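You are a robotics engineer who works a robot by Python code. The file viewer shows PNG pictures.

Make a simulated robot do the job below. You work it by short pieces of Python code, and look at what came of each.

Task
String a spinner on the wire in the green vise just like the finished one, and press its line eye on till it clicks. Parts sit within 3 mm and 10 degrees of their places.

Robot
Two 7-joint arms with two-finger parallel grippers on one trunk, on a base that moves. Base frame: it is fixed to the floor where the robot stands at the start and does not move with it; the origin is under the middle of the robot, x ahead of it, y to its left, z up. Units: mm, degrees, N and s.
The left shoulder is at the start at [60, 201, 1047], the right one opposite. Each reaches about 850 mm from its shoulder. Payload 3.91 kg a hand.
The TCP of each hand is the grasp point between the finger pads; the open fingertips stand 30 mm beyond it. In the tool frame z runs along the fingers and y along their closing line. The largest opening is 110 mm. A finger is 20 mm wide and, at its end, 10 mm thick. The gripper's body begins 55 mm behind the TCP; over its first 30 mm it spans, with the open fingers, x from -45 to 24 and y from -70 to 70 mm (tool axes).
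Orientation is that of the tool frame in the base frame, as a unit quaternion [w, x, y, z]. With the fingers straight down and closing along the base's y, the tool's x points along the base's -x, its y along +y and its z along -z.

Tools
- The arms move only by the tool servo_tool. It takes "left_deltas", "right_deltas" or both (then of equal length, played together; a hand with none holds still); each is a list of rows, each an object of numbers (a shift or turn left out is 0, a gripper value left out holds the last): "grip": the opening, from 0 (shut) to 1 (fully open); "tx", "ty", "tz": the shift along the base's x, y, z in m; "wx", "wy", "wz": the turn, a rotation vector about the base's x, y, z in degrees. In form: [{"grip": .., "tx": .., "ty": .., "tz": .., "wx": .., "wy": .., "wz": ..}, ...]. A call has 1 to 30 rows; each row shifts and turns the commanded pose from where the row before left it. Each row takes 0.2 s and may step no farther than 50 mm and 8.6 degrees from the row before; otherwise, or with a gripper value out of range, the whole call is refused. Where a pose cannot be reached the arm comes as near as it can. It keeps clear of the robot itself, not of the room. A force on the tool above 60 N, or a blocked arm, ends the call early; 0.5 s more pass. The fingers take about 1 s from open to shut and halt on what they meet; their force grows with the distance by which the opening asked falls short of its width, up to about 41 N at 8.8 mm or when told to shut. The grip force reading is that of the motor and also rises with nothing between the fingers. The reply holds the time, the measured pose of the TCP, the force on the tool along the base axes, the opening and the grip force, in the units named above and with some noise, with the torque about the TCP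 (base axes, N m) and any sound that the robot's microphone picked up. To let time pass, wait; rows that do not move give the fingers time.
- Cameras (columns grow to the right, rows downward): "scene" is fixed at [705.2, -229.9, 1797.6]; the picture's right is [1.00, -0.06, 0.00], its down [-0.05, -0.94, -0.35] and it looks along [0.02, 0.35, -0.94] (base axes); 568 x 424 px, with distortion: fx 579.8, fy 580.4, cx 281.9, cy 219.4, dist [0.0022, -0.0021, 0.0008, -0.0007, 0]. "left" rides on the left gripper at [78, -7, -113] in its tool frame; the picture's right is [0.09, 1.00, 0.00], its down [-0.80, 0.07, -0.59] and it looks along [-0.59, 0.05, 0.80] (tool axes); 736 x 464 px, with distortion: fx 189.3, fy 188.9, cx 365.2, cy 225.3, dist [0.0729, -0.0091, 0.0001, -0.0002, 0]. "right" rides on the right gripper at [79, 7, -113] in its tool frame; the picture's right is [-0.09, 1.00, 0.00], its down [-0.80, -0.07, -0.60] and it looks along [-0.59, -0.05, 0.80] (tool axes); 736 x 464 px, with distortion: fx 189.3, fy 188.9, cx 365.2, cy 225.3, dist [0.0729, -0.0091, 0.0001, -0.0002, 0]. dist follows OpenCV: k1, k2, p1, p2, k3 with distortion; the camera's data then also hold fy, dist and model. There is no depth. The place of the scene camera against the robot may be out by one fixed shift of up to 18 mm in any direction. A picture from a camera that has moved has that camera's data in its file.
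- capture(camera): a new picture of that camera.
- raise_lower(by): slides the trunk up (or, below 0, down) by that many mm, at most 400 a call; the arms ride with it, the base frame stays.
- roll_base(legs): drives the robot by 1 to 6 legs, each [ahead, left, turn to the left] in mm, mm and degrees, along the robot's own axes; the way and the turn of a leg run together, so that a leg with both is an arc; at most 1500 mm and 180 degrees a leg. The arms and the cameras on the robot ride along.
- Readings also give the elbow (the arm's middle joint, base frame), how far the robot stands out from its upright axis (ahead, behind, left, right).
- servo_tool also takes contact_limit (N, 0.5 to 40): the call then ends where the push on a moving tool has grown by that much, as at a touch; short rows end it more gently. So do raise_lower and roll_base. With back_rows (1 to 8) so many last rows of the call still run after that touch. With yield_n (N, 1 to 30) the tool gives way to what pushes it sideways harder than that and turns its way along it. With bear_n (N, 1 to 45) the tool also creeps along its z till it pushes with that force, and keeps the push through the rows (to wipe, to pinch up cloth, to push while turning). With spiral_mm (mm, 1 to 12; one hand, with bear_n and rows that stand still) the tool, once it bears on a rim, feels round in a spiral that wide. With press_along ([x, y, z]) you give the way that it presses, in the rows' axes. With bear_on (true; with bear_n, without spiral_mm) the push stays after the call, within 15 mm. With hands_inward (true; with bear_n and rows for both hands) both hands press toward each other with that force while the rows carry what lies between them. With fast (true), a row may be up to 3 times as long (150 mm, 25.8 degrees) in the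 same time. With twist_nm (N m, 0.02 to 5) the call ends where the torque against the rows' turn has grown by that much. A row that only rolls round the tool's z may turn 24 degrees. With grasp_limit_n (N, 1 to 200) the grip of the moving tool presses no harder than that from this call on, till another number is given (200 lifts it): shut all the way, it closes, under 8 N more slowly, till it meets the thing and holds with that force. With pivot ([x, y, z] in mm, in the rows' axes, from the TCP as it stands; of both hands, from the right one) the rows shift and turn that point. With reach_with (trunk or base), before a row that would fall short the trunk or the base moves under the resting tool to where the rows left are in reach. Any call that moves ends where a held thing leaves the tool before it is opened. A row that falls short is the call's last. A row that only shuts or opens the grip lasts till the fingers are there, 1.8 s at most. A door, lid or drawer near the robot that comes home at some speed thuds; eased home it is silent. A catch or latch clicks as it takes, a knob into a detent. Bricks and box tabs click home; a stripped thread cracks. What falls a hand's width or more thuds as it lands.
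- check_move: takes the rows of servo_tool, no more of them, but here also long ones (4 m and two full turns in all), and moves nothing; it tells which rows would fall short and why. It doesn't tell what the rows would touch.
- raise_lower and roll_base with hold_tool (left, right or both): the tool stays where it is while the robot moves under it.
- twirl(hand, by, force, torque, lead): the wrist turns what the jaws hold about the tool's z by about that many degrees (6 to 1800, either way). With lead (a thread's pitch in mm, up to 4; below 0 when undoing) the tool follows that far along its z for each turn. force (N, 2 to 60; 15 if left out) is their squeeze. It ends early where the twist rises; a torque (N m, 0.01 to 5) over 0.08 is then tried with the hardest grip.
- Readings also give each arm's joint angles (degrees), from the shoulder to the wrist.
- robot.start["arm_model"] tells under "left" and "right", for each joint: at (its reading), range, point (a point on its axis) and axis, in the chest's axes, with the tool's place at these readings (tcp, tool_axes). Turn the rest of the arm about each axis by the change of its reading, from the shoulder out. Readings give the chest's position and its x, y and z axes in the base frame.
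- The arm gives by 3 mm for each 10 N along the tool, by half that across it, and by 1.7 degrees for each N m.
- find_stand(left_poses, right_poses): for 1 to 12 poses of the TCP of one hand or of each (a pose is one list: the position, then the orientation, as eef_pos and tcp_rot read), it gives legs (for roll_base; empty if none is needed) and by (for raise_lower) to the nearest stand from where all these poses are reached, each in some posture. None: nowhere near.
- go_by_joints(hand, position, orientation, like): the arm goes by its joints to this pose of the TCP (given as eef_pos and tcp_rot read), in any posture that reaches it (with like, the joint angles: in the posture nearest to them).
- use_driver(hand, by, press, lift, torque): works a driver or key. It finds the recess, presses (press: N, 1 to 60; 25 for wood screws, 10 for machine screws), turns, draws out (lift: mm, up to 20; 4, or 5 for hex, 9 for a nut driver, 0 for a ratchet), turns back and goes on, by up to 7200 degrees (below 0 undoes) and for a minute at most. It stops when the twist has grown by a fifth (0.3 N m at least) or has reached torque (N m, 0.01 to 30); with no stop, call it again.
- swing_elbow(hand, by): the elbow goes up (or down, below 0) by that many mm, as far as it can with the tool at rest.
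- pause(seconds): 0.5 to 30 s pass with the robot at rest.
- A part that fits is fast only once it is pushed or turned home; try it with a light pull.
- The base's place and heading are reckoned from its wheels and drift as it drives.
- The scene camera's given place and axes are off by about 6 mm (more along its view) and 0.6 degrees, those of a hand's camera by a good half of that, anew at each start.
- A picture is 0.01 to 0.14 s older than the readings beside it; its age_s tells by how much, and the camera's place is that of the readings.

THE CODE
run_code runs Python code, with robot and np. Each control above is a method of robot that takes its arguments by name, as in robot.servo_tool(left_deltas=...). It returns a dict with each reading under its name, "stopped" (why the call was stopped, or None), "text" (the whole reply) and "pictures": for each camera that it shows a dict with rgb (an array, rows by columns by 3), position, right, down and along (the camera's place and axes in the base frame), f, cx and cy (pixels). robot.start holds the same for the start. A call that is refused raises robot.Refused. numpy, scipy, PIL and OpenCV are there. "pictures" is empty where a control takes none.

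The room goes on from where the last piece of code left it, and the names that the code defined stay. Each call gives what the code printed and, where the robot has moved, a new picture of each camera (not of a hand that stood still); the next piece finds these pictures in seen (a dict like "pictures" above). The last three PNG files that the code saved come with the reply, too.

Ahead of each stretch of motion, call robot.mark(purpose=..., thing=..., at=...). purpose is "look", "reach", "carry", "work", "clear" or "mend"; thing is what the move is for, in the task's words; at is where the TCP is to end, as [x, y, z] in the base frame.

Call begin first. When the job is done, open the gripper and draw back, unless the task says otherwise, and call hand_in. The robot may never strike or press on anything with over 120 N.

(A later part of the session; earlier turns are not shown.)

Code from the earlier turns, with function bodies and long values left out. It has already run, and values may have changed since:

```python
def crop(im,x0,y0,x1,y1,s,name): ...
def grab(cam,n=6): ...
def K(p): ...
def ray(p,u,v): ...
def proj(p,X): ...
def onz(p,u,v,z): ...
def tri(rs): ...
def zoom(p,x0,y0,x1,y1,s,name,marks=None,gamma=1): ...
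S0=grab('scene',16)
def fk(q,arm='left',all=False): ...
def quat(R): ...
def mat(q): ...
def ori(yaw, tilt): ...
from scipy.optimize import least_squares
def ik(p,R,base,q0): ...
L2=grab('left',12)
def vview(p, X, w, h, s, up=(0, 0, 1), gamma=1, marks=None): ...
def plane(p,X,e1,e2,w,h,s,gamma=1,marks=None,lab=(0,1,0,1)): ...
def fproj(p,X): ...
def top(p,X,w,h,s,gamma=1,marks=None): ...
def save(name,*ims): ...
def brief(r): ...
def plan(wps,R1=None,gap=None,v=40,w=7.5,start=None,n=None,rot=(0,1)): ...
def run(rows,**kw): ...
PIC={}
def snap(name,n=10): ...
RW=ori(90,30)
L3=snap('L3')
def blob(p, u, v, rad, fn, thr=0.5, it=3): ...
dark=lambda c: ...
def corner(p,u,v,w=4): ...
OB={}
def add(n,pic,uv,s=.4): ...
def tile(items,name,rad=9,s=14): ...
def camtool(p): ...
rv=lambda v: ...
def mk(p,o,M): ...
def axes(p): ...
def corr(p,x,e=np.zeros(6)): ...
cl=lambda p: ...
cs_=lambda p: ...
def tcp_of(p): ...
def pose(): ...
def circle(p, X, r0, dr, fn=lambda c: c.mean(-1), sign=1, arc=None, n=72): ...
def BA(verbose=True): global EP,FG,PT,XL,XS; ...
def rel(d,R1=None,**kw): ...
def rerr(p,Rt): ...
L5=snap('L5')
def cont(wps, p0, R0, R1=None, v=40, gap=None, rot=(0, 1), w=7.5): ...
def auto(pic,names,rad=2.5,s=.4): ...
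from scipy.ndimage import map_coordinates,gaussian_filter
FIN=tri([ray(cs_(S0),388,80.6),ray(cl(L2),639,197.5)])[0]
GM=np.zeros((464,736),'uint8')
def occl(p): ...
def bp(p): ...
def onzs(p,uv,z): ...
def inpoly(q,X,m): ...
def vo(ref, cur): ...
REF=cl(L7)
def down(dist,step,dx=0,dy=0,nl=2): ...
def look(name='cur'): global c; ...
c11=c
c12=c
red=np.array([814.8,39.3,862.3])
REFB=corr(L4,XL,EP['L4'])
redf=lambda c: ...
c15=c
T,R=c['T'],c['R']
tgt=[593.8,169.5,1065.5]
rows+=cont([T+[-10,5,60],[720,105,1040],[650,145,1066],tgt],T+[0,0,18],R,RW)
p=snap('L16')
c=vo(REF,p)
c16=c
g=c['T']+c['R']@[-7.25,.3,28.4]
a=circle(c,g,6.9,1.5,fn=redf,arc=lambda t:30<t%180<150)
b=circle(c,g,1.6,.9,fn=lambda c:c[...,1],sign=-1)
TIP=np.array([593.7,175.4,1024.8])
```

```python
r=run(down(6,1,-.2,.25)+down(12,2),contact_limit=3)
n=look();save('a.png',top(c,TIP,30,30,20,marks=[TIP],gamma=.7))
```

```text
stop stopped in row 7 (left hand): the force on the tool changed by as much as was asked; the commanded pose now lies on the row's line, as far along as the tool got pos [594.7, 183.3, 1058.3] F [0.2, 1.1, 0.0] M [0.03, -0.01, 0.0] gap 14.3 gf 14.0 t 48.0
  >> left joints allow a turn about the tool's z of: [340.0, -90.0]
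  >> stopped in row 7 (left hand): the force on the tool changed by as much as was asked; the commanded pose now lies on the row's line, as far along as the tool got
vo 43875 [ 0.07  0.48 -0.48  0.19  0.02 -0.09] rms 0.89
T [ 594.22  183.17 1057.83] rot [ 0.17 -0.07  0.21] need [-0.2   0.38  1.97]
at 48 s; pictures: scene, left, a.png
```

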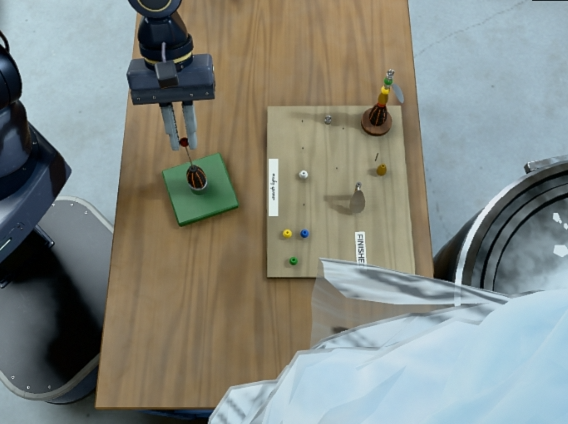

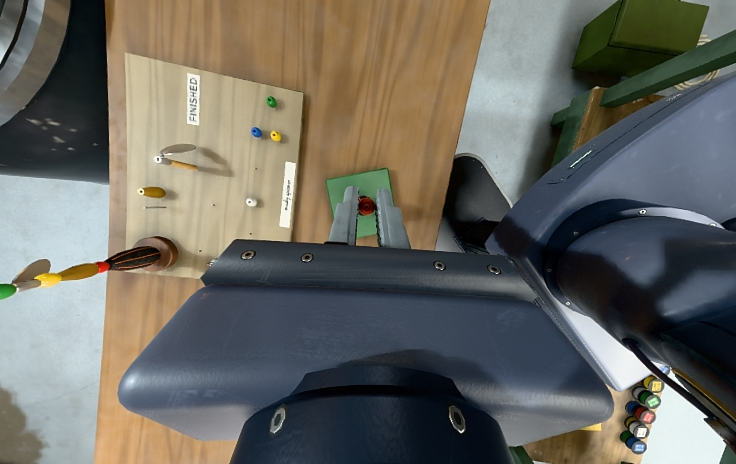

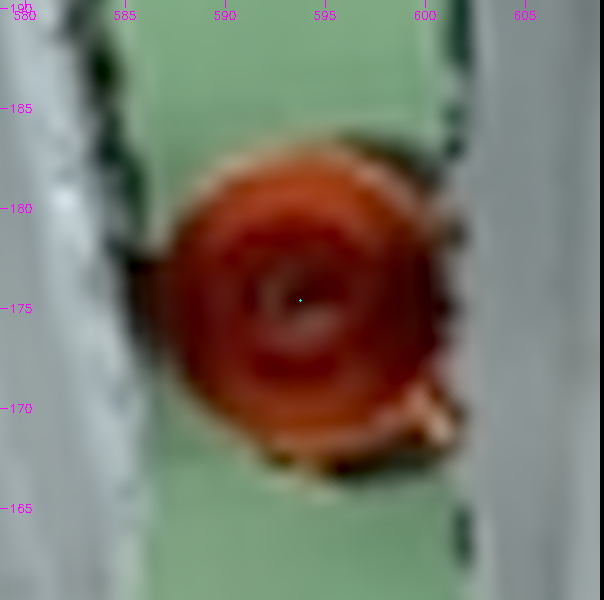

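```python
r=run([dict(ty=.0003,tz=.0002),dict(ty=.0003)]+down(4,.8)+down(12,2),contact_limit=3)
n=look();save('a.png',top(c,TIP,30,30,20,marks=[TIP],gamma=.7))
```

```text
stop None pos [593.1, 183.6, 1042.6] F [0.4, 0.5, 0.4] M [0.03, 0.04, 0.0] gap 14.3 gf 14.7 t 51.1
  >> left joints allow a turn about the tool's z of: [330.0, -90.0]
vo 40250 [ 0.14 -0.48  0.05  0.03 -0.03 -0.13] rms 0.96
T [ 593.91  183.74 1042.3 ] rot [ 0.15 -0.05  0.22] need [ 0.12 -0.18 17.5 ]
at 51 s; pictures: scene, left, a.png
```

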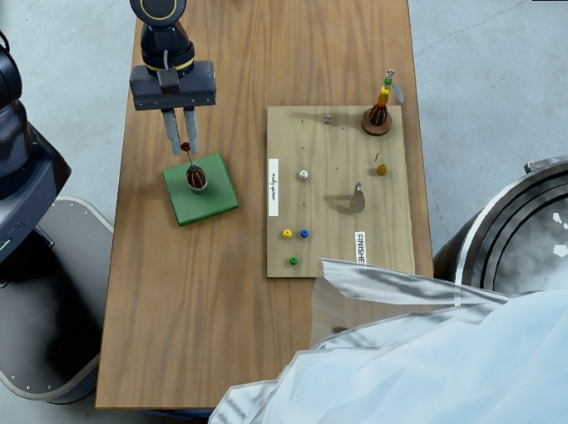

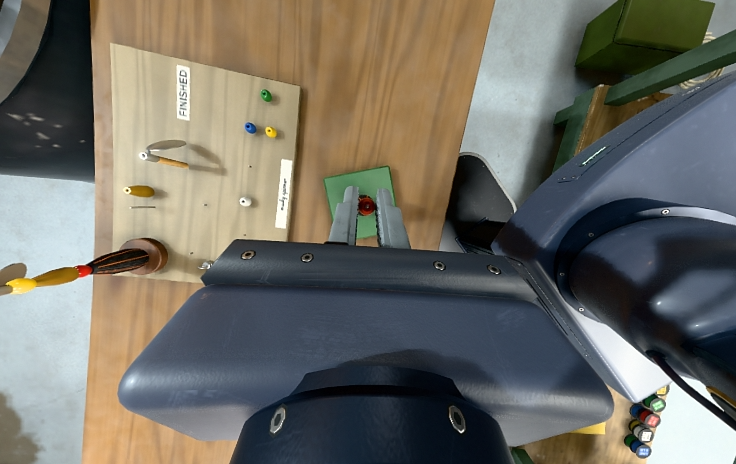

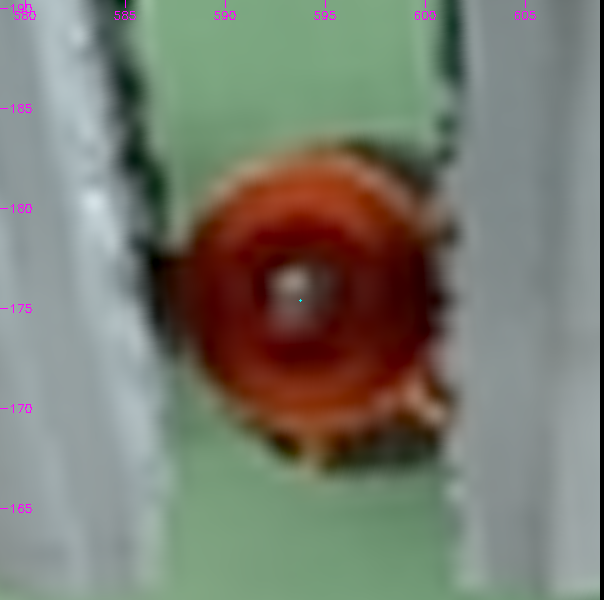

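```python
r=run(down(60,5)+down(4,2)+down(10,1),contact_limit=4)
n=look('L17');c17=c;save('a.png',top(c,[TIP[0],TIP[1],947],40,40,15,gamma=.7),vview(cs_(grab('scene')),[594,175,960],80,170,5))
```

```text
stop stopped in row 21 (left hand): the force on the tool changed by as much as was asked; the commanded pose now lies on the row's line, as far along as the tool got pos [594.5, 183.1, 975.0] F [0.3, 1.1, -0.5] M [0.02, 0.04, -0.02] gap 14.2 gf 14.0 t 55.8
  >> left joints allow a turn about the tool's z of: [230.0, -140.0]
  >> stopped in row 21 (left hand): the force on the tool changed by as much as was asked; the commanded pose now lies on the row's line, as far along as the tool got
vo 27798 [ 0.55 -0.4   0.89  0.01  0.08 -0.15] rms 1.8
T [594.31 183.4  974.03] rot [ 0.12 -0.02  0.18] need [-0.26  0.18 85.77]
at 56 s; pictures: scene, left, a.png
```

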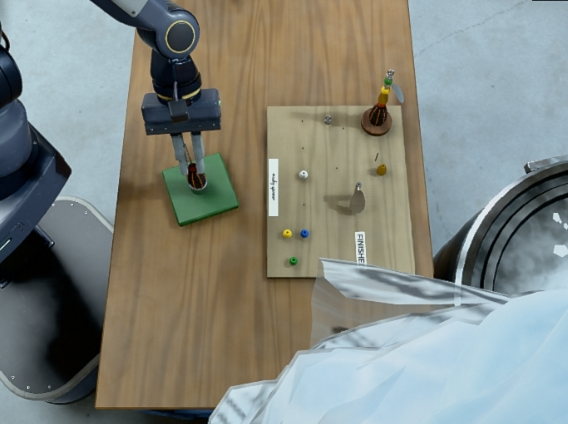

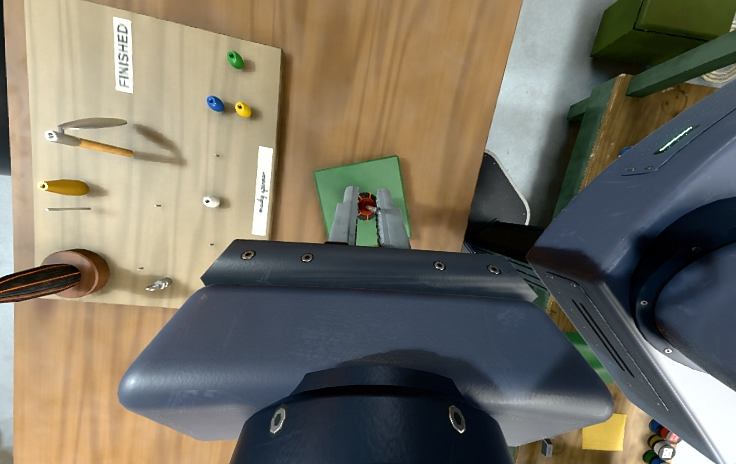

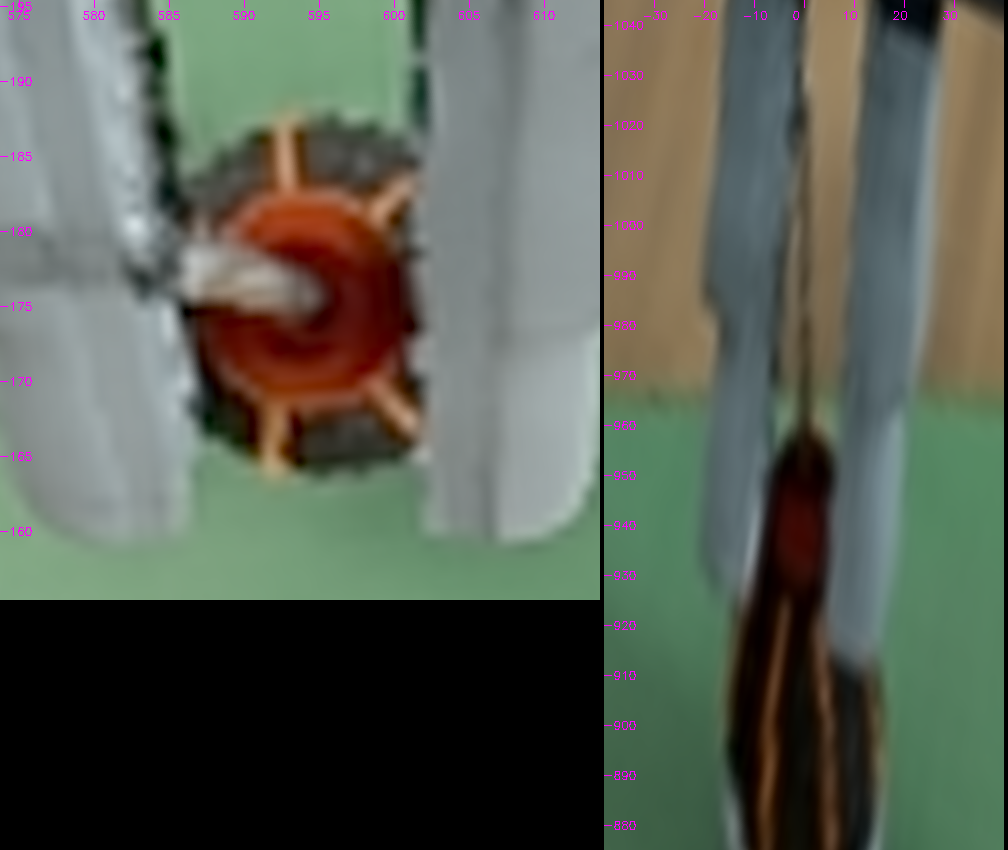

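```python
RV=ori(90,0)
T=c['T'];R=c['R']
p1=T-50*RW[:,2];BR=PT['brass'].copy();tgt=np.array([BR[0],BR[1],924])
rows=[{'grip':26/110}]+[dict(zip(['tx','ty','tz'],map(float,-RW[:,2]*d/1e3))) for d in [6,16,28]]
rows2=cont([p1+[25,8,14],[710,205,1035],[860,185,975],tgt],p1,R,RV,rot=(.2,.7))
print(robot.check_move(left_deltas=rows+rows2+down(33,33))['text'])
robot.mark(purpose='clear',thing='red bead',at=list(p1))
r=run(rows[:1])
robot.mark(purpose='reach',thing='brass body',at=[BR[0],BR[1],892])
r=run(rows[1:]+rows2)
p=snap('L18');c=vo(REFB,p);c18=c;print(c['T'],tgt,rerr(c,RV))
save('a.png',top(c,BR,50,60,12,marks=[BR]))
save('b.png',vview(c17,[*BR[:2],870],24,44,14),vview(c11,[*BR[:2],870],24,44,14),vview(REF,[*BR[:2],870],24,44,14),vview(c,[*BR[:2],870],24,44,14))
```

```text
every row is in reach
stop None pos [594.2, 184.3, 973.6] F [-0.2, -1.7, 0.1] M [0.0, -0.03, 0.04] gap 26.1 gf 0.1 t 56.4
  >> left_mean force: [0.29, 0.48, 0.0]
  >> right_mean force: [0.09, 0.02, -0.2]
  >> left joints allow a turn about the tool's z of: [230.0, -140.0]
stop None pos [915.1, 181.7, 922.9] F [-0.2, 0.4, 0.1] M [-0.02, -0.01, 0.01] gap 26.1 gf 0.2 t 59.8
  >> left joints allow a turn about the tool's z of: [280.0, -80.0]
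vo 11067 [ 2.35  0.87  0.78 -0.07 -0.08  0.13] rms 6.49
[916.26 182.8  923.02] [915.17 182.1  924.  ] [-0.56 -0.03  0.06]
at 60 s; pictures: scene, left, a.png, b.png
```

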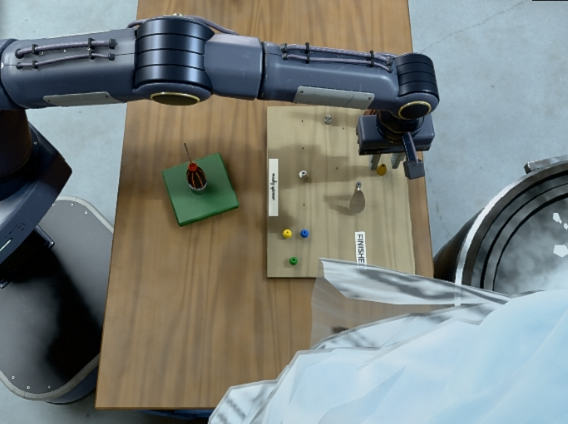

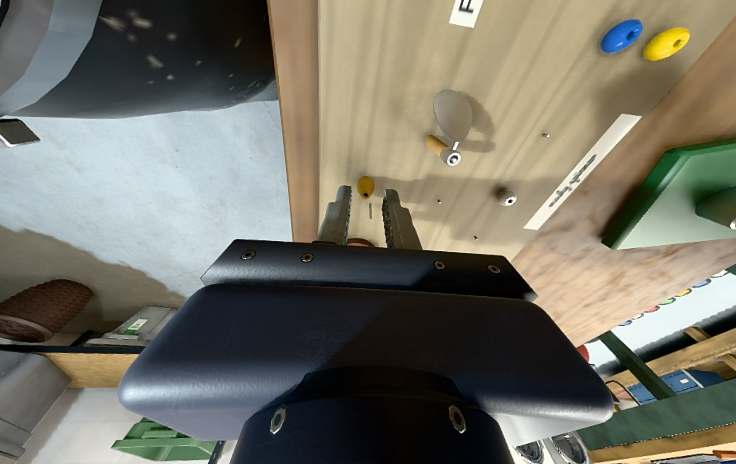

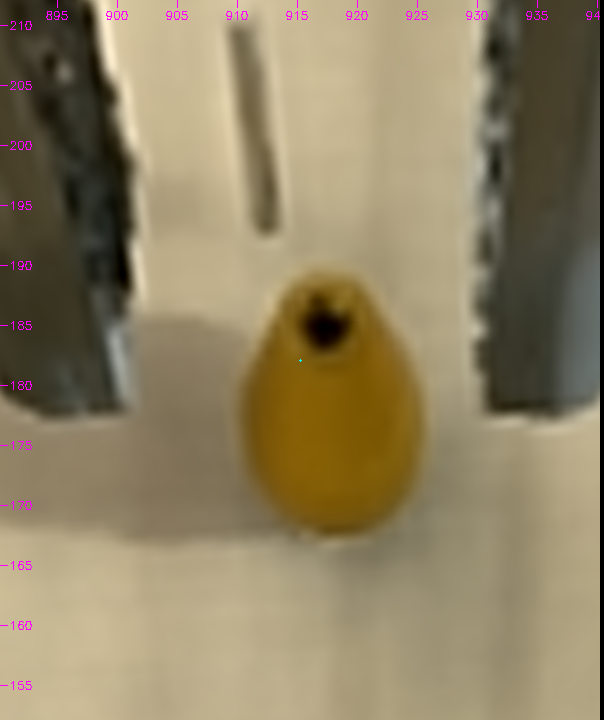

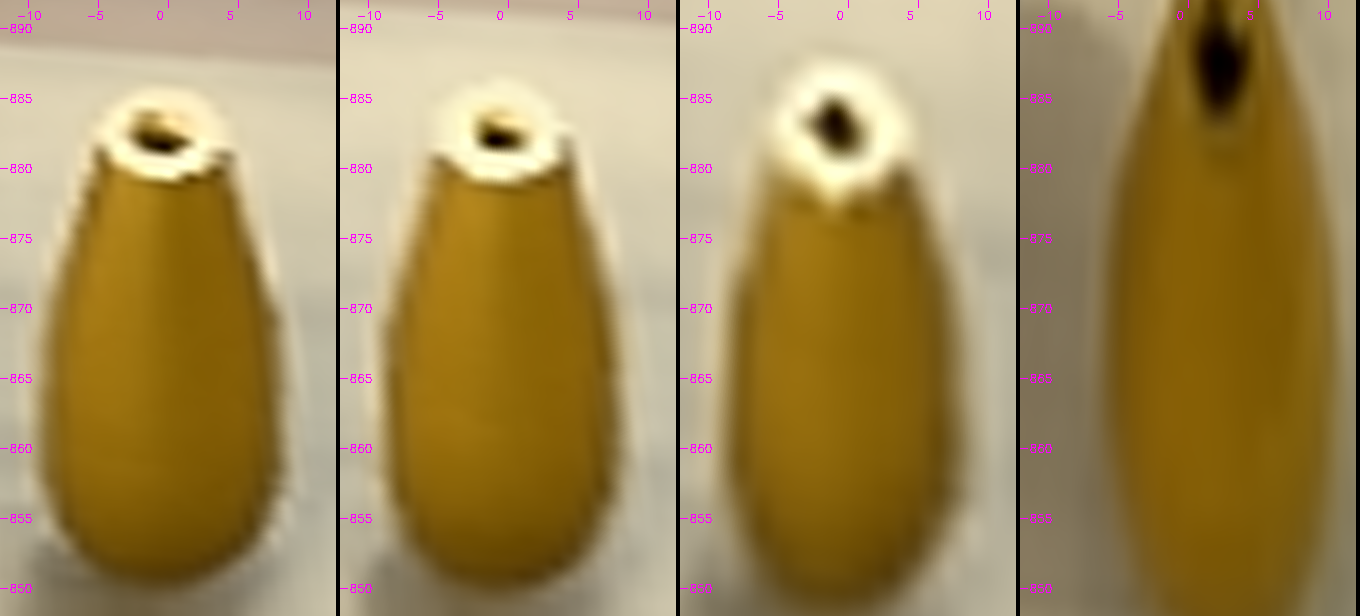

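```python
from scipy.ndimage import gaussian_filter1d
def edgecorner(p,Q,i,fn,L=(1.5,40),rng=4.5):
    # corner i of level quad Q (4x3) in corrected picture p; inside is higher in fn
    g=fn(np.array(p['rgb'],float));Q=np.array(Q,float);cen=Q.mean(0);P=Q[i].copy()
    for it in range(2):
        ls=[]
        for j in ((i+1)%4,(i-1)%4):
            d=Q[j]-Q[i];ln=np.linalg.norm(d);d/=ln;n=np.array([-d[1],d[0],0]);n*=np.sign((cen-Q[i])@n)
            t=np.linspace(L[0]+(2 if it==0 else 0),min(L[1],ln-L[0]-(2 if it==0 else 0)),24);s=np.arange(-rng,rng,.05) if it==0 else np.arange(-2.5,2.5,.05)
            uv=fproj(p,(P+t[:,None,None]*d+s[None,:,None]*n).reshape(-1,3))
            if uv.min()<1 or uv[:,0].max()>p['rgb'].shape[1]-2 or uv[:,1].max()>p['rgb'].shape[0]-2: return None
            if p['rgb'].shape[1]==736 and GM[uv[:,1].astype(int),uv[:,0].astype(int)].any(): return None
            v=map_coordinates(g,[uv[:,1],uv[:,0]],order=3).reshape(len(t),-1).mean(0)
            dv=gaussian_filter1d(v,10,order=1,mode='nearest');ls.append((n[:2],s[dv.argmax()]))
        P[:2]+=np.linalg.solve([l[0] for l in ls],[l[1] for l in ls])
    return P
whitef=lambda c:c[...,2]
Ss=cs_(S0)
Q1=np.array([onz(Ss,u,v,855.6) for u,v in [(268.6,158.8),(278,158.4),(278.3,215.6),(268.4,215.7)]])
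Q2=np.array([onz(REFB,u,v,855.6) for u,v in [(388.3,166),(403.3,168.3),(392.6,231.4),(378.4,229.6)]])
def rect(Q):
    d=Q[2]-Q[1]+Q[3]-Q[0];l=np.linalg.norm(d)/2;d/=2*l;n=np.array([-d[1],d[0],0]);w=(Q[1]-Q[0]+Q[2]-Q[3])@n/2;c=Q.mean(0)
    return np.array([c-d*l/2-n*w/2,c-d*l/2+n*w/2,c+d*l/2+n*w/2,c+d*l/2-n*w/2])
Q1=rect(np.array([edgecorner(c17,Q1,i,whitef) if edgecorner(c17,Q1,i,whitef) is not None else Q1[i] for i in range(4)]));Q2=rect(np.array([edgecorner(c17,Q2,i,whitef) for i in range(4)]));print(Q1,Q2)
c18b=cl(PIC['L18'])
CC={'S':Ss,'L2':corr(L2,XL,EP['L2']),'L3':corr(L3,XL,EP['L3']),'L4':REFB,'L5':cl(L5),'L7':REF,'L11':c11,'L12':c12,'L15':c15,'L17':c17,'L18':c18b}
it=[]
for k,p in CC.items():
    for nm,Q in (('qa',Q1),('qb',Q2)):
        if k=='S' and nm=='qb': continue
        for i in range(4):
            P=edgecorner(p,Q,i,whitef,L=(1.5,14))
            if P is not None:
                uv=fproj(p,P)[0];add(nm+str(i),k,uv,.3);it.append((PIC[k],)+tuple(uv))
tile(it,'a.png',rad=7,s=9)
PT['white']=onz(Ss,303.2,172.7,869)
it=[]
for k,ns in dict(S=['white'],L2=['white'],L7=['white'],L5=['green','yellow','blue'],L11=['green','yellow','blue','white','clev','brass'],L12=['yellow','blue','white'],L15=['green'],L17=['green','yellow','blue','white','clev','brass'],L18=['yellow','blue','white','clev','brass']).items():
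    for n in ns:
        uv=fproj(CC[k],PT[n])[0];rad=2.2 if k in('S','L2','L7') else 3.2
        b=blob(PIC[k],*uv,rad,dark);it.append((PIC[k],)+b);add(n,k,b,.5)
tile(it,'b.png',rad=8,s=11)
```

```text
[[719.   223.33 855.6 ]
 [735.58 222.12 855.6 ]
 [727.67 113.43 855.6 ]
 [711.09 114.64 855.6 ]] [[867.41   2.89 855.6 ]
 [851.19   4.11 855.6 ]
 [856.46  74.29 855.6 ]
 [872.68  73.08 855.6 ]]
at 60 s; pictures: a.png, b.png
```

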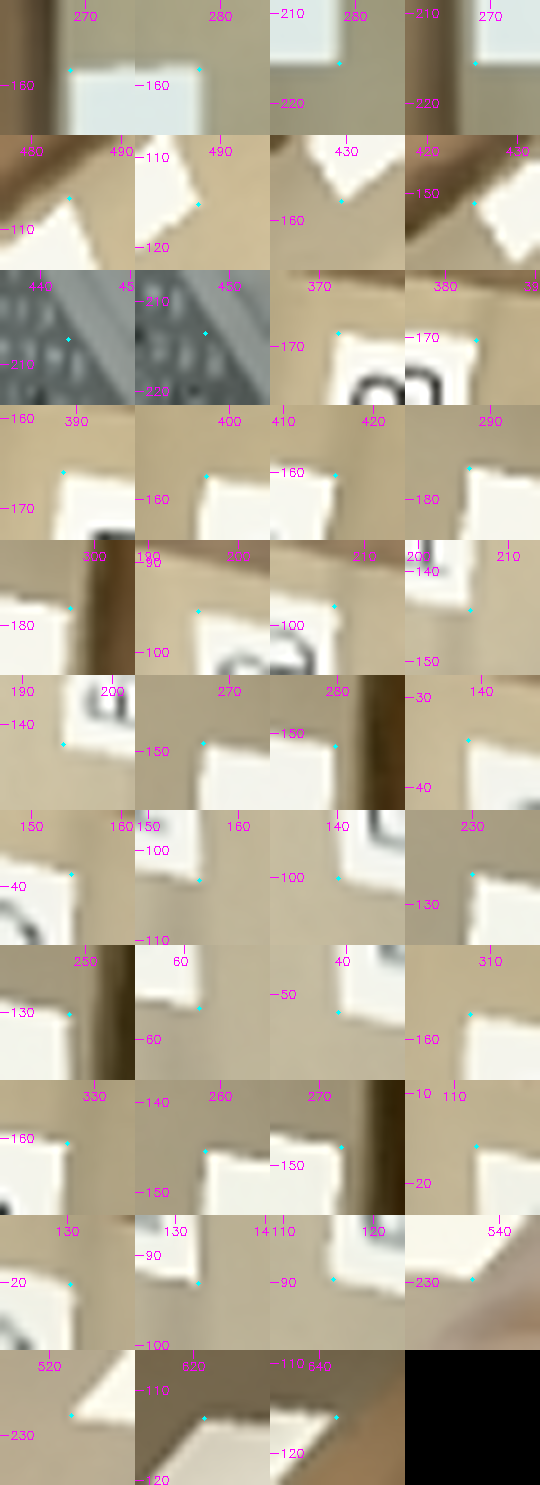

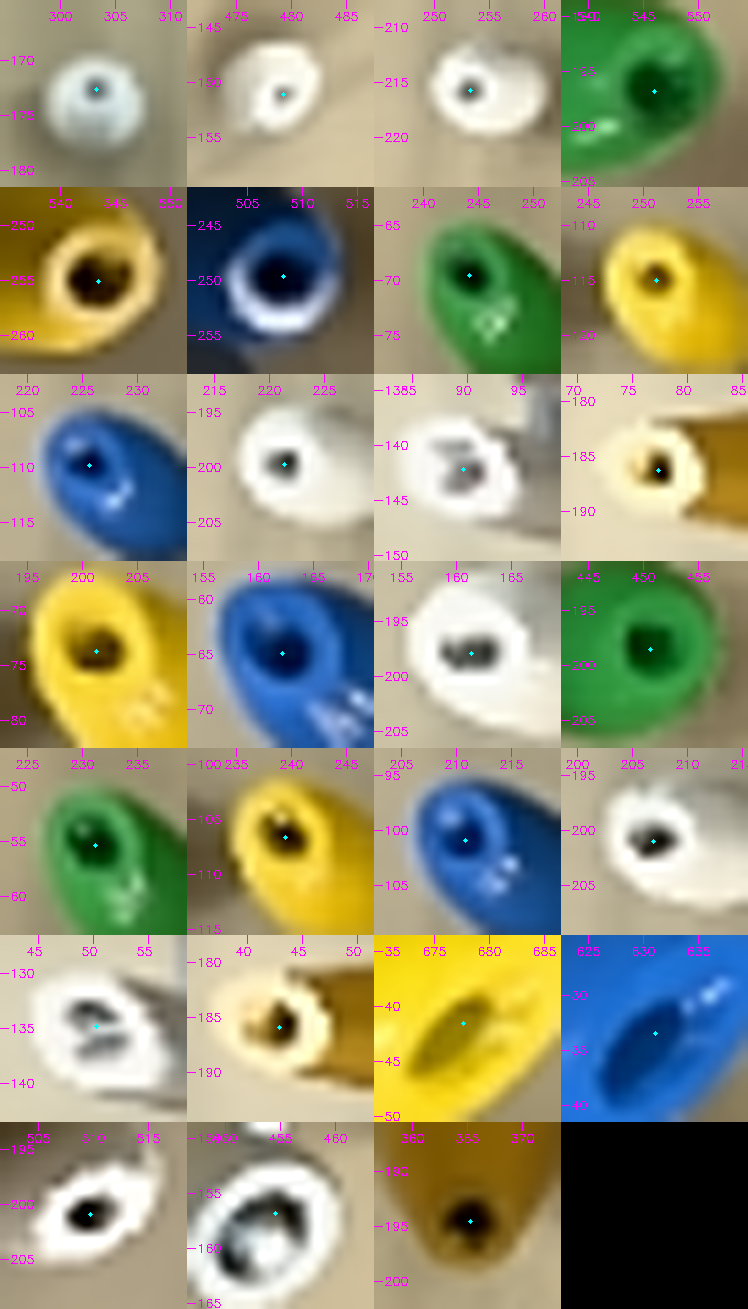

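```python
for i in range(4): OB.get('qb%d'%i,{}).pop('L2',None)
add('yellow','L18',(676.4,43.0),.8);add('blue','L18',(629.6,35.3),.8);add('clev','L18',(453.4,158.8),.4)
add('brass','L11',(76.9,186.2),.5);add('brass','L17',(42.4,185.6),.5);add('clev','L7',(168.1,178.9),.4);add('clev','L11',(89.3,141.7),.5);add('clev','L17',(50.2,135),.5)
add('wt','L12',(397.4,199.2),.8)
add('wt','L16',fproj(c16,[593.9,175.3,1025])[0],.5) if False else None
SAMEZ=[['green','yellow','blue','red','white'],['p1','p2','p3','p4','p5'],['qa0','qa1','qa2','qa3','qb0','qb1','qb2','qb3']]
XL_old=XL.copy();XS_old=XS.copy();PT_old=dict(PT);EP_old=dict(EP)
BA()
for k,e in EP.items(): print(k,e)
```

```text
cost 33.5 211 XL [ 0.26  1.69  1.52 -0.01 -0.31  0.18] XS [ 5.91  9.47 -1.73 -0.19  0.19  1.24] FG [ 9.62 29.89]
wb [593.76 175.55 888.03]
wt [ 593.59  175.57 1026.79]
skirt [892.24  44.79 908.51]
p1 [785.02 294.99 858.4 ]
p2 [780.81 240.   858.39]
p3 [772.69 130.57 858.35]
p4 [858.51 274.22 858.44]
p5 [837.39 195.53 858.36]
green [746.19  29.63 869.33]
yellow [739.77  78.19 869.45]
blue [768.92  76.12 869.39]
b3 [700.27   7.26 855.93]
tc [ 420.08 -177.32  846.66]
clev [863.36 138.6  912.66]
brass [915.26 182.79 882.69]
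red [814.53  39.89 869.32]
qa0 [718.27 224.77 856.87]
qa1 [734.89 223.52 856.99]
qa2 [726.85 113.69 857.17]
qa3 [710.54 114.87 857.09]
qb2 [855.74  74.67 856.9 ]
qb3 [872.07  73.43 856.77]
qb0 [867.14   3.26 856.7 ]
qb1 [850.86   4.49 856.71]
white [776.99 185.56 869.64]
L11 [ 0.66  0.12  0.39 -0.04 -0.15  0.03]
L12 [-0.2  -0.68 -0.45 -0.03  0.08  0.01]
L15 [ 0.05  0.46 -0.25  0.05 -0.01  0.01]
L17 [ 0.05 -0.42  0.14 -0.06 -0.03 -0.08]
L18 [ 0.22 -0.84 -0.04 -0.07 -0.06  0.05]
L2 [-0.2   0.67  0.67  0.04 -0.06  0.01]
L3 [ 0.12  0.15 -0.08  0.03 -0.02 -0.01]
L4 [-0.67  0.65 -0.2   0.06  0.02 -0.02]
L5 [ 0.17 -0.03  0.07 -0.01 -0.02 -0.02]
L7 [-0.11 -0.03 -0.1  -0.02  0.03  0.05]
at 60 s; pictures: none, as the robot has not moved
```

```python
def fixed(k):
    p=PIC[k];e=EP[k];o=corr(p,XL,e);T,R=tcp_of(p);o['R']=rv(e[3:])@R;o['T']=p['position']+e[:3]+rv(e[3:])@(T-p['position']);return o
ZB,ZT=856.7,846.6
REF=fixed('L7');REFB=fixed('L4');REF18=fixed('L18');REF11=fixed('L11')
print(onz(REF,363.9,229.8,1026),REF18['T'],rerr(REF18,RV))
BR=PT['brass'].copy()
T,R=REF18['T'],REF18['R']
rows=plan([[BR[0],BR[1],912],[BR[0],BR[1],891.5]],RV,start=(T,R),v=9,rot=(0,.6))
r=run(rows,contact_limit=5)
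p=snap('L19');c=vo(REF18,p);print(c['T'],rerr(c,RV))
uv=blob(p,*fproj(c,BR)[0],4,dark);a=onz(c,*uv,BR[2]);print(a,c['R'].T@(a-c['T']))
save('a.png',top(c,BR,50,60,12,marks=[BR]))
```

```text
[ 593.52  175.74 1026.  ] [914.17 180.95 922.1 ] [-0.56 -0.01 -0.02]
stop None pos [916.9, 185.2, 892.5] F [-0.1, 0.5, -0.3] M [-0.03, 0.01, 0.02] gap 26.1 gf 0.0 t 61.6
  >> left joints allow a turn about the tool's z of: [280.0, -80.0]
vo 45197 [-1.25 -0.14  0.6   0.23 -0.16 -0.1 ] rms 2.18
[915.62 183.78 893.03] [ 0.19 -0.32 -0.07]
[915.09 183.16 882.69] [ 0.66  0.58 10.34]
at 62 s; pictures: scene, left, a.png
```

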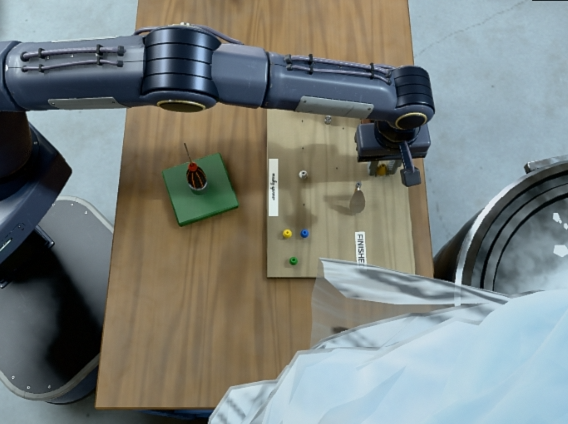

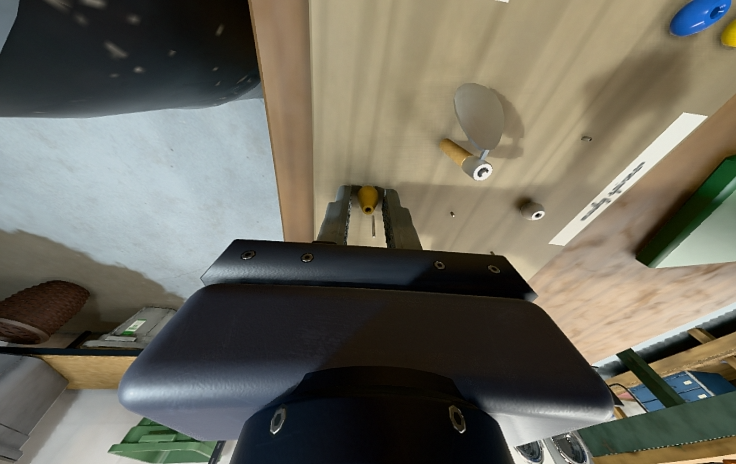

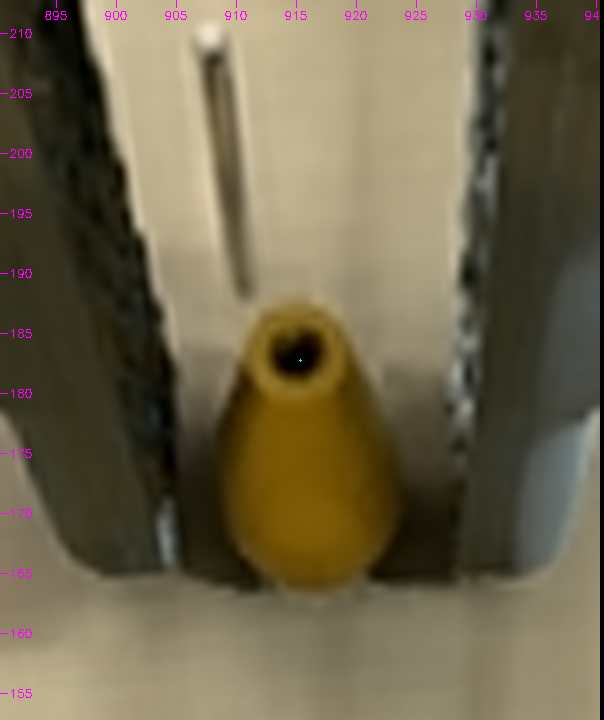

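```python
c19=c
r=run([dict(tx=-.0004,tz=-.0012,wx=-.1,wy=.15),dict(tz=-.0008),{'grip':0}],grasp_limit_n=18)
p=snap('L20');c=vo(c19,p);c20=c;print(c['T'],rerr(c,RV))
for q in (c19,c):
    a=circle(q,BR,2.1,1,fn=lambda c:c[...,0]);b=circle(q,BR,4.2,.9,fn=lambda c:c[...,0]-c[...,2],sign=-1);print(a,b,q['R'].T@(a[0]-q['T']))
save('a.png',top(c19,BR,30,50,14,marks=[BR]),top(c,BR,30,50,14,marks=[BR]))
```

```text
stop None pos [915.4, 185.0, 890.5] F [-0.6, -0.2, -0.2] M [-0.02, 0.01, -0.02] gap 17.0 gf 15.2 t 62.9
  >> left joints allow a turn about the tool's z of: [280.0, -80.0]
vo 56397 [-0.67  0.24  0.66  0.19 -0.35  0.01] rms 0.91
[915.38 183.62 890.94] [ 0.23 -0.12 -0.  ]
(array([914.95, 183.41, 882.69]), np.float64(2.18), 0.05) (array([915.06, 183.09, 882.69]), np.float64(4.4), 0.04) [ 0.41  0.72 10.34]
(array([915.05, 183.23, 882.69]), np.float64(2.28), 0.05) (array([915.12, 182.97, 882.69]), np.float64(4.34), 0.05) [0.43 0.35 8.25]
at 63 s; pictures: scene, left, a.png
```

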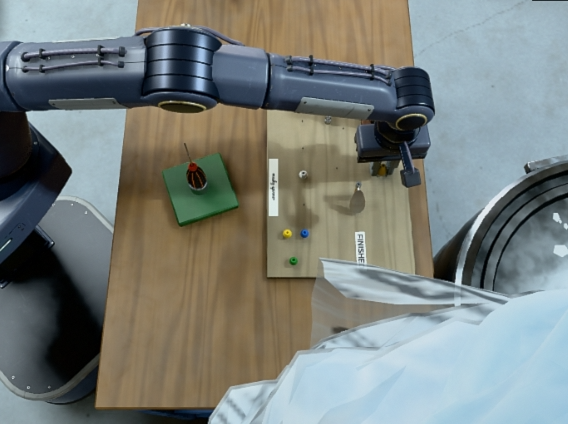

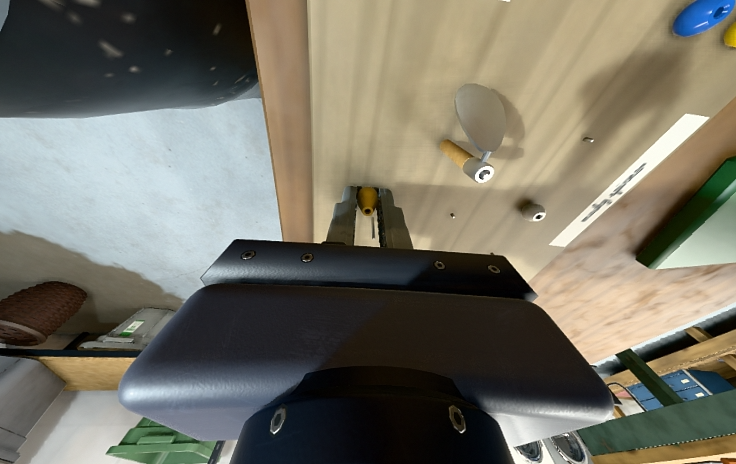

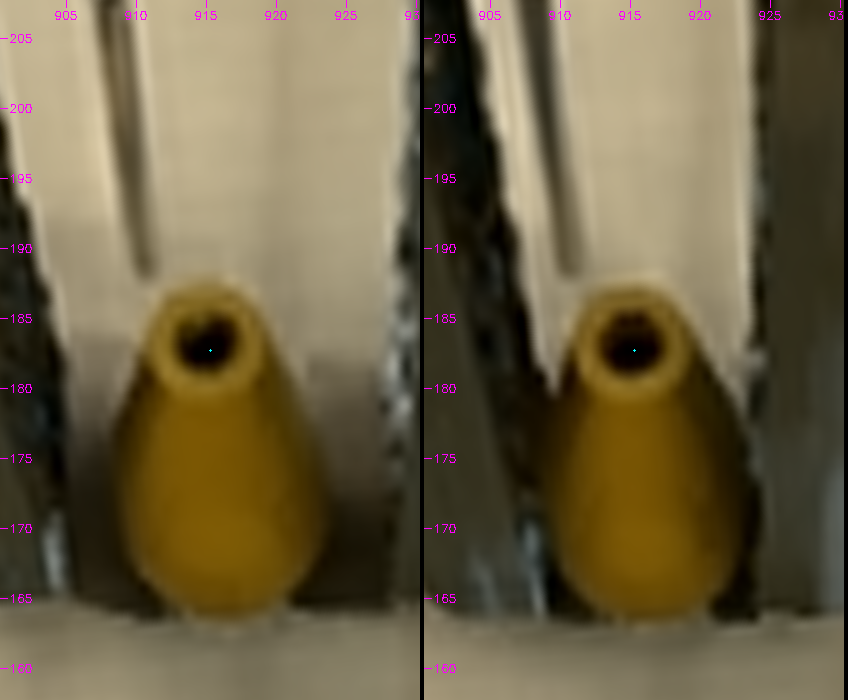

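```python
T,R=c['T'],c['R'];RH=R.copy()
held=R.T@(np.array([915.08,182.95,856.5])-T);heldtop=R.T@(np.array([915.08,183.1,882.69])-T);print(held)
TIP=np.array([593.55,175.65,1026.0])
robot.mark(purpose='carry',thing='brass body',at=[594,176,988])
rows=[{'tz':d/1e3} for d in [2,5,10,16]]
tgt=TIP-R@held+[0,10,6]
rows+=cont([T+[-14,0,75],[780,185,1040],[670,186,1068],tgt],T+[0,0,33],R,None)
r=run(rows)
p=snap('L21');c=vo(REF,p);c21=c;print(c['T'],rerr(c,RH));c2=vo(REF11,p);print(c2['T'],rerr(c2,RH))
g=c['T']+c['R']@heldtop
a=circle(c,g,2.1,1,fn=lambda c:c[...,0]);b=circle(c,g,4.2,.9,fn=lambda c:c[...,0]-c[...,2],sign=-1);print(g,a,b)
print('need',TIP-(c['T']+c['R']@held))
save('a.png',top(c,g,30,50,16,marks=[g]),top(c,TIP,30,50,16,marks=[TIP]),vview(c,TIP,30,50,16,marks=[TIP]))
```

```text
[ 0.81  0.37 34.43]
stop None pos [594.1, 187.5, 1066.8] F [-0.1, 0.5, -0.4] M [0.02, -0.01, 0.01] gap 17.0 gf 15.3 t 66.5
  >> left joints allow a turn about the tool's z of: [340.0, -40.0]
vo 16429 [ 0.16 -0.4   0.83  0.12  0.07 -0.07] rms 1.92
[ 594.22  185.95 1067.01] [-0.07  0.39  0.11]
vo 34280 [-0.51 -1.35 -0.14  0.22 -0.12  0.04] rms 1.33
[ 593.56  185.   1066.04] [0.03 0.19 0.22]
[ 593.86  185.42 1058.76] (array([ 593.76,  185.62, 1058.76]), np.float64(2.36), 0.06) (array([ 593.94,  185.01, 1058.76]), np.float64(4.39), 0.1)
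need [-0.14 -9.59 -6.57]
at 66 s; pictures: scene, left, a.png
```

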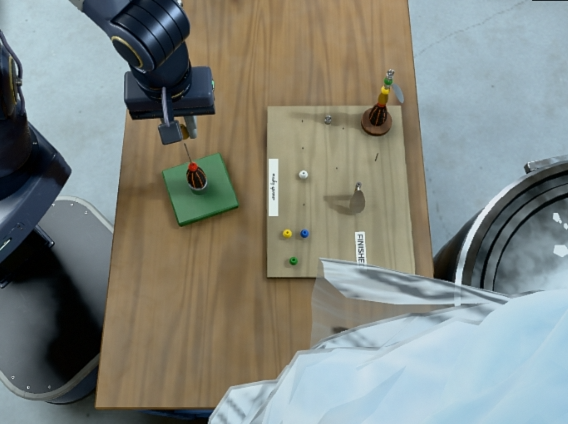

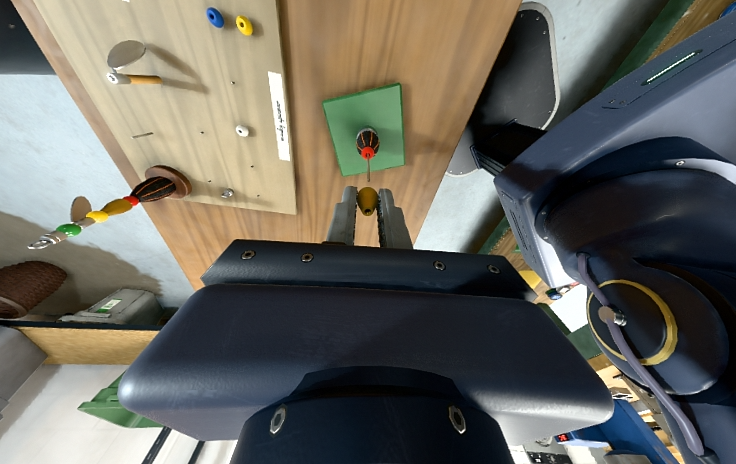

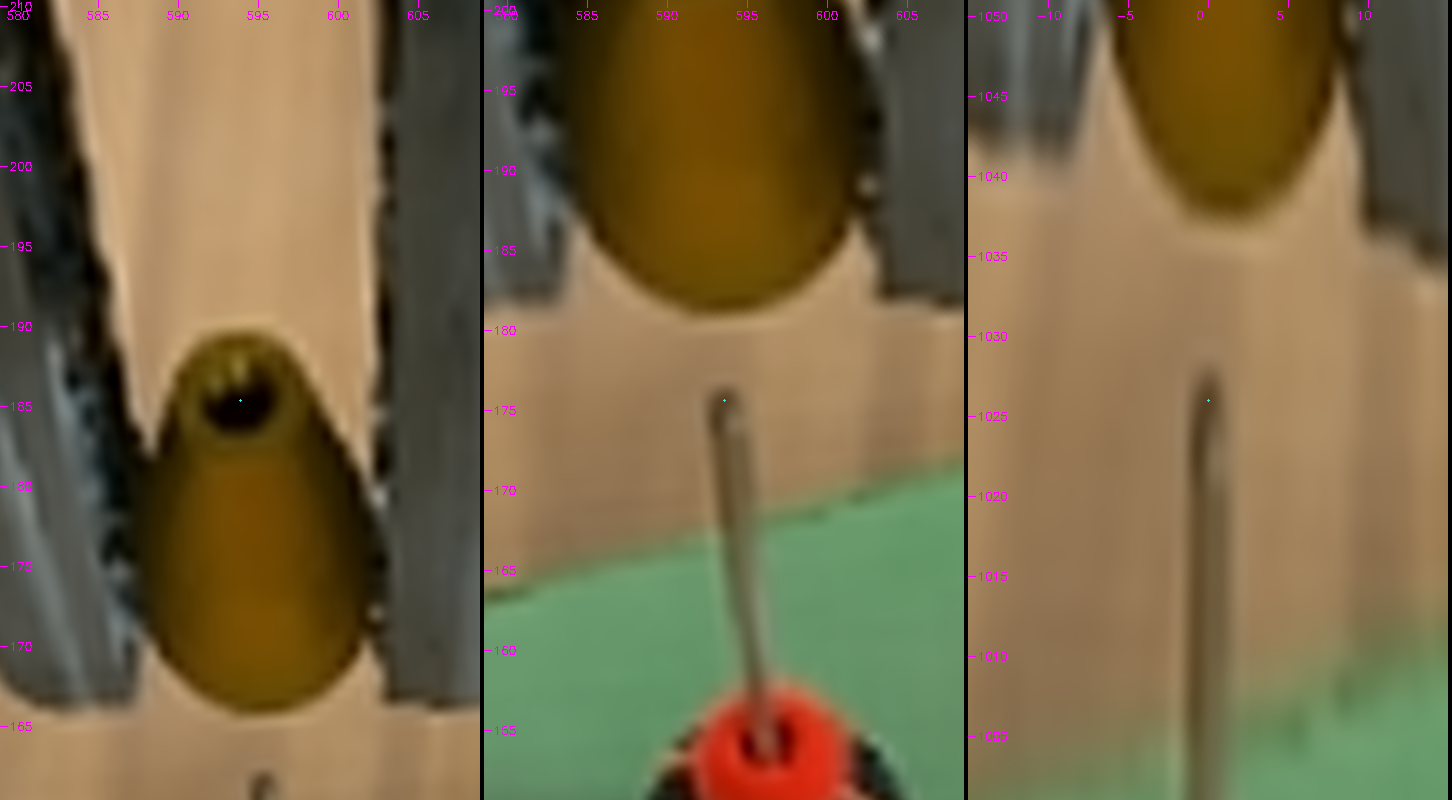

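```python
def pnp(c,extra=[],names=(),corners=True):
    # refine corrected picture c on landmarks
    ob=[(PT[n],blob(c,*fproj(c,PT[n])[0],2.5,dark),.4) for n in names]+extra
    if corners:
        for nm,Q in (('qa',np.array([PT['qa%d'%i] for i in range(4)])),('qb',np.array([PT['qb%d'%i] for i in range(4)]))):
            for i in range(4):
                P=edgecorner(c,Q,i,whitef,L=(1.5,14))
                if P is not None: ob.append((Q[i],fproj(c,P)[0],.3))
    X=np.array([o[0] for o in ob]);U=np.array([o[1] for o in ob]);sg=np.array([o[2] for o in ob])[:,None];M=axes(c)
    cam=lambda x:mk(c,c['T']+x[:3]+rv(x[3:])@(c['position']-c['T']),rv(x[3:])@M)
    s=least_squares(lambda x:np.r_[((fproj(cam(x),X)-U)/sg).ravel(),x[:3]/.7,x[3:]/.15],np.zeros(6),loss='soft_l1')
    o=cam(s.x);o['T']=c['T']+s.x[:3];o['R']=rv(s.x[3:])@c['R'];print('pnp',len(ob),s.x,np.abs(s.fun[:-6]).max().round(1));return o
tuv=fproj(c21,[593.6,175.75,1026])[0]
o=pnp(c21,[(TIP,tuv,.3)],['yellow','blue','white','p1','p2','p3','p4','p5'])
print(o['T'],'need',onz(o,*tuv,1026)-(o['T']+o['R']@held))
REF21=o;TIPV=onz(o,*tuv,1026.2);print(TIPV)
save('a.png',vview(o,[FIN[0],FIN[1],945],80,170,6),vview(cl(L2),[FIN[0],FIN[1],945],80,170,6))
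```

```text
pnp 13 [-0.05  0.04 -0.23 -0.   -0.    0.06] 0.6
[ 594.17  185.98 1066.77] need [-0.06 -9.59 -6.34]
[ 593.59  175.6  1026.2 ]
at 66 s; pictures: a.png
```

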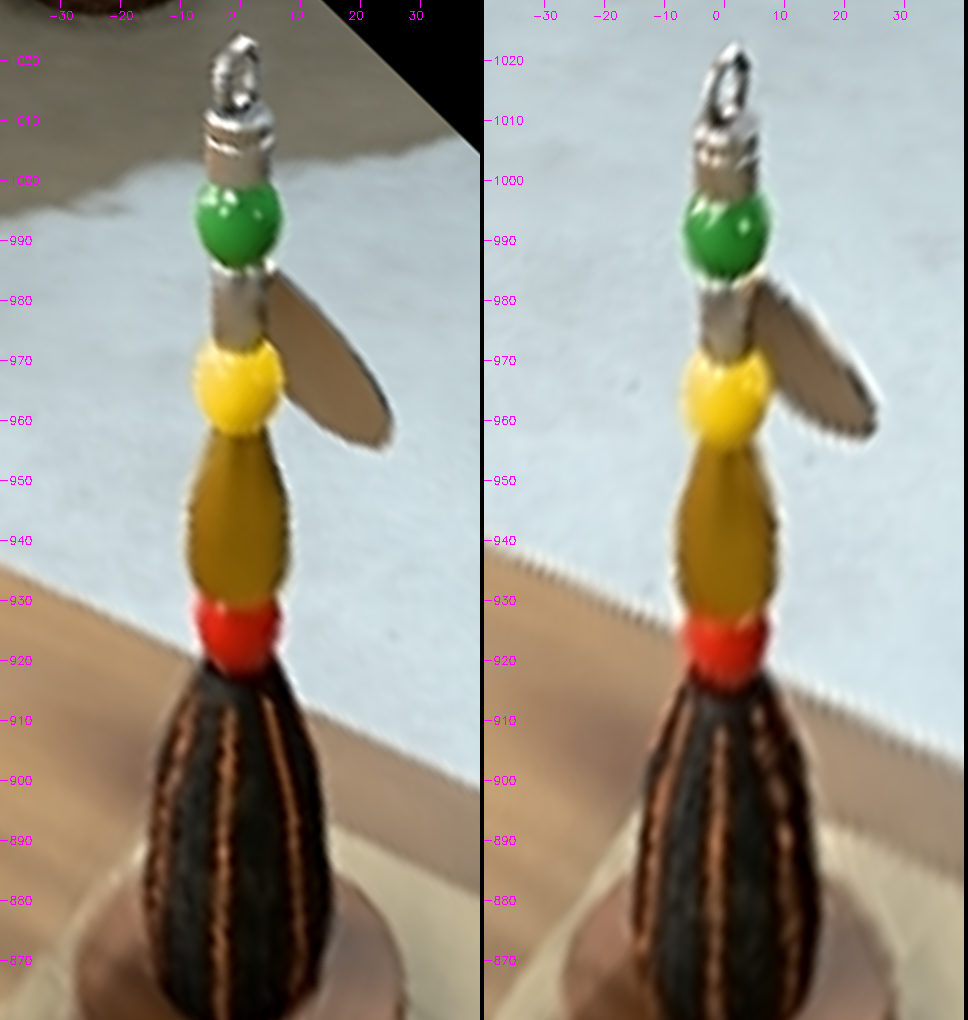

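```python
REFT=REF;TIPT=TIP.copy()
REF=REF21;TIP=TIPV
def over(n,gap=2.2):
    dz=n[2]+gap
    return [dict(tx=float(n[0]*k/1e3),ty=float(n[1]*k/1e3),tz=float(dz*z/1e3)) for k,z in [(.25,.12),(.45,.25),(.25,.33),(.05,.3)]]
r=run(over([-.06,-9.75,-6.15]))
n=look()
```

```text
stop None pos [594.8, 176.9, 1062.6] F [-0.3, 0.2, -0.1] M [0.0, -0.02, 0.04] gap 17.0 gf 15.1 t 67.5
  >> left joints allow a turn about the tool's z of: [340.0, -40.0]
vo 47292 [-0.67 -0.87 -0.02  0.1   0.17  0.12] rms 0.7
T [ 594.08  175.52 1062.47] rot [30.15  0.38  0.11] need [ 0.08  0.8  -1.83]
at 68 s; pictures: scene, left
```

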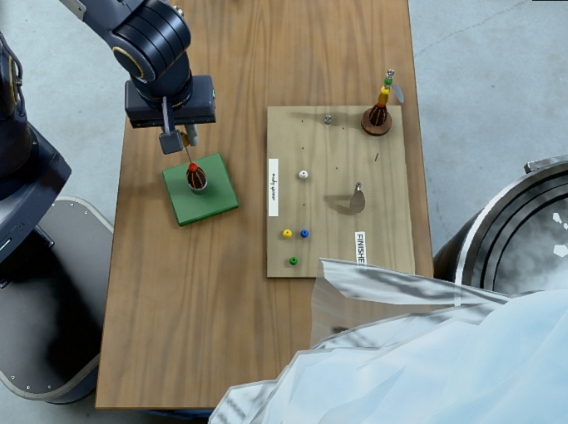

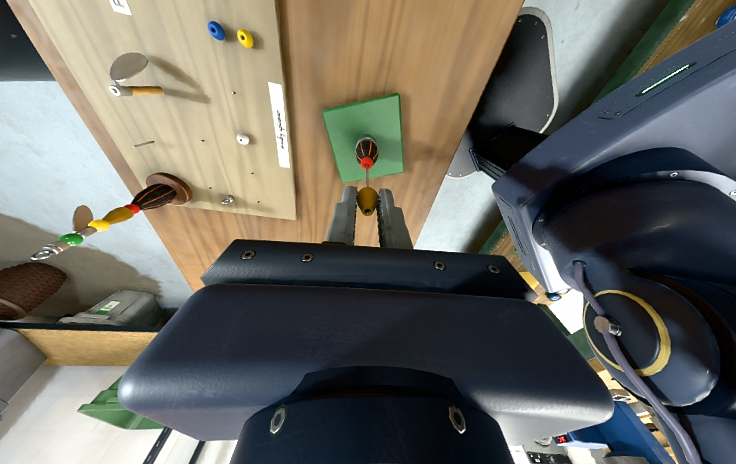

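```python
r=run([dict(ty=.00035,tz=-.0003),dict(ty=.00035,tz=-.0005)]+down(5,1)+down(12,2),contact_limit=3.5)
n=look()
```

```text
stop None pos [594.9, 177.9, 1044.2] F [0.6, 0.8, 0.3] M [0.02, -0.03, -0.01] gap 17.0 gf 15.2 t 70.6
  >> left joints allow a turn about the tool's z of: [300.0, -40.0]
vo 46706 [-0.09 -0.43  0.51 -0.    0.08  0.1 ] rms 0.92
T [ 593.57  176.39 1044.68] rot [30.17  0.42  0.13] need [ 0.61 -0.08 15.95]
at 71 s; pictures: scene, left
```

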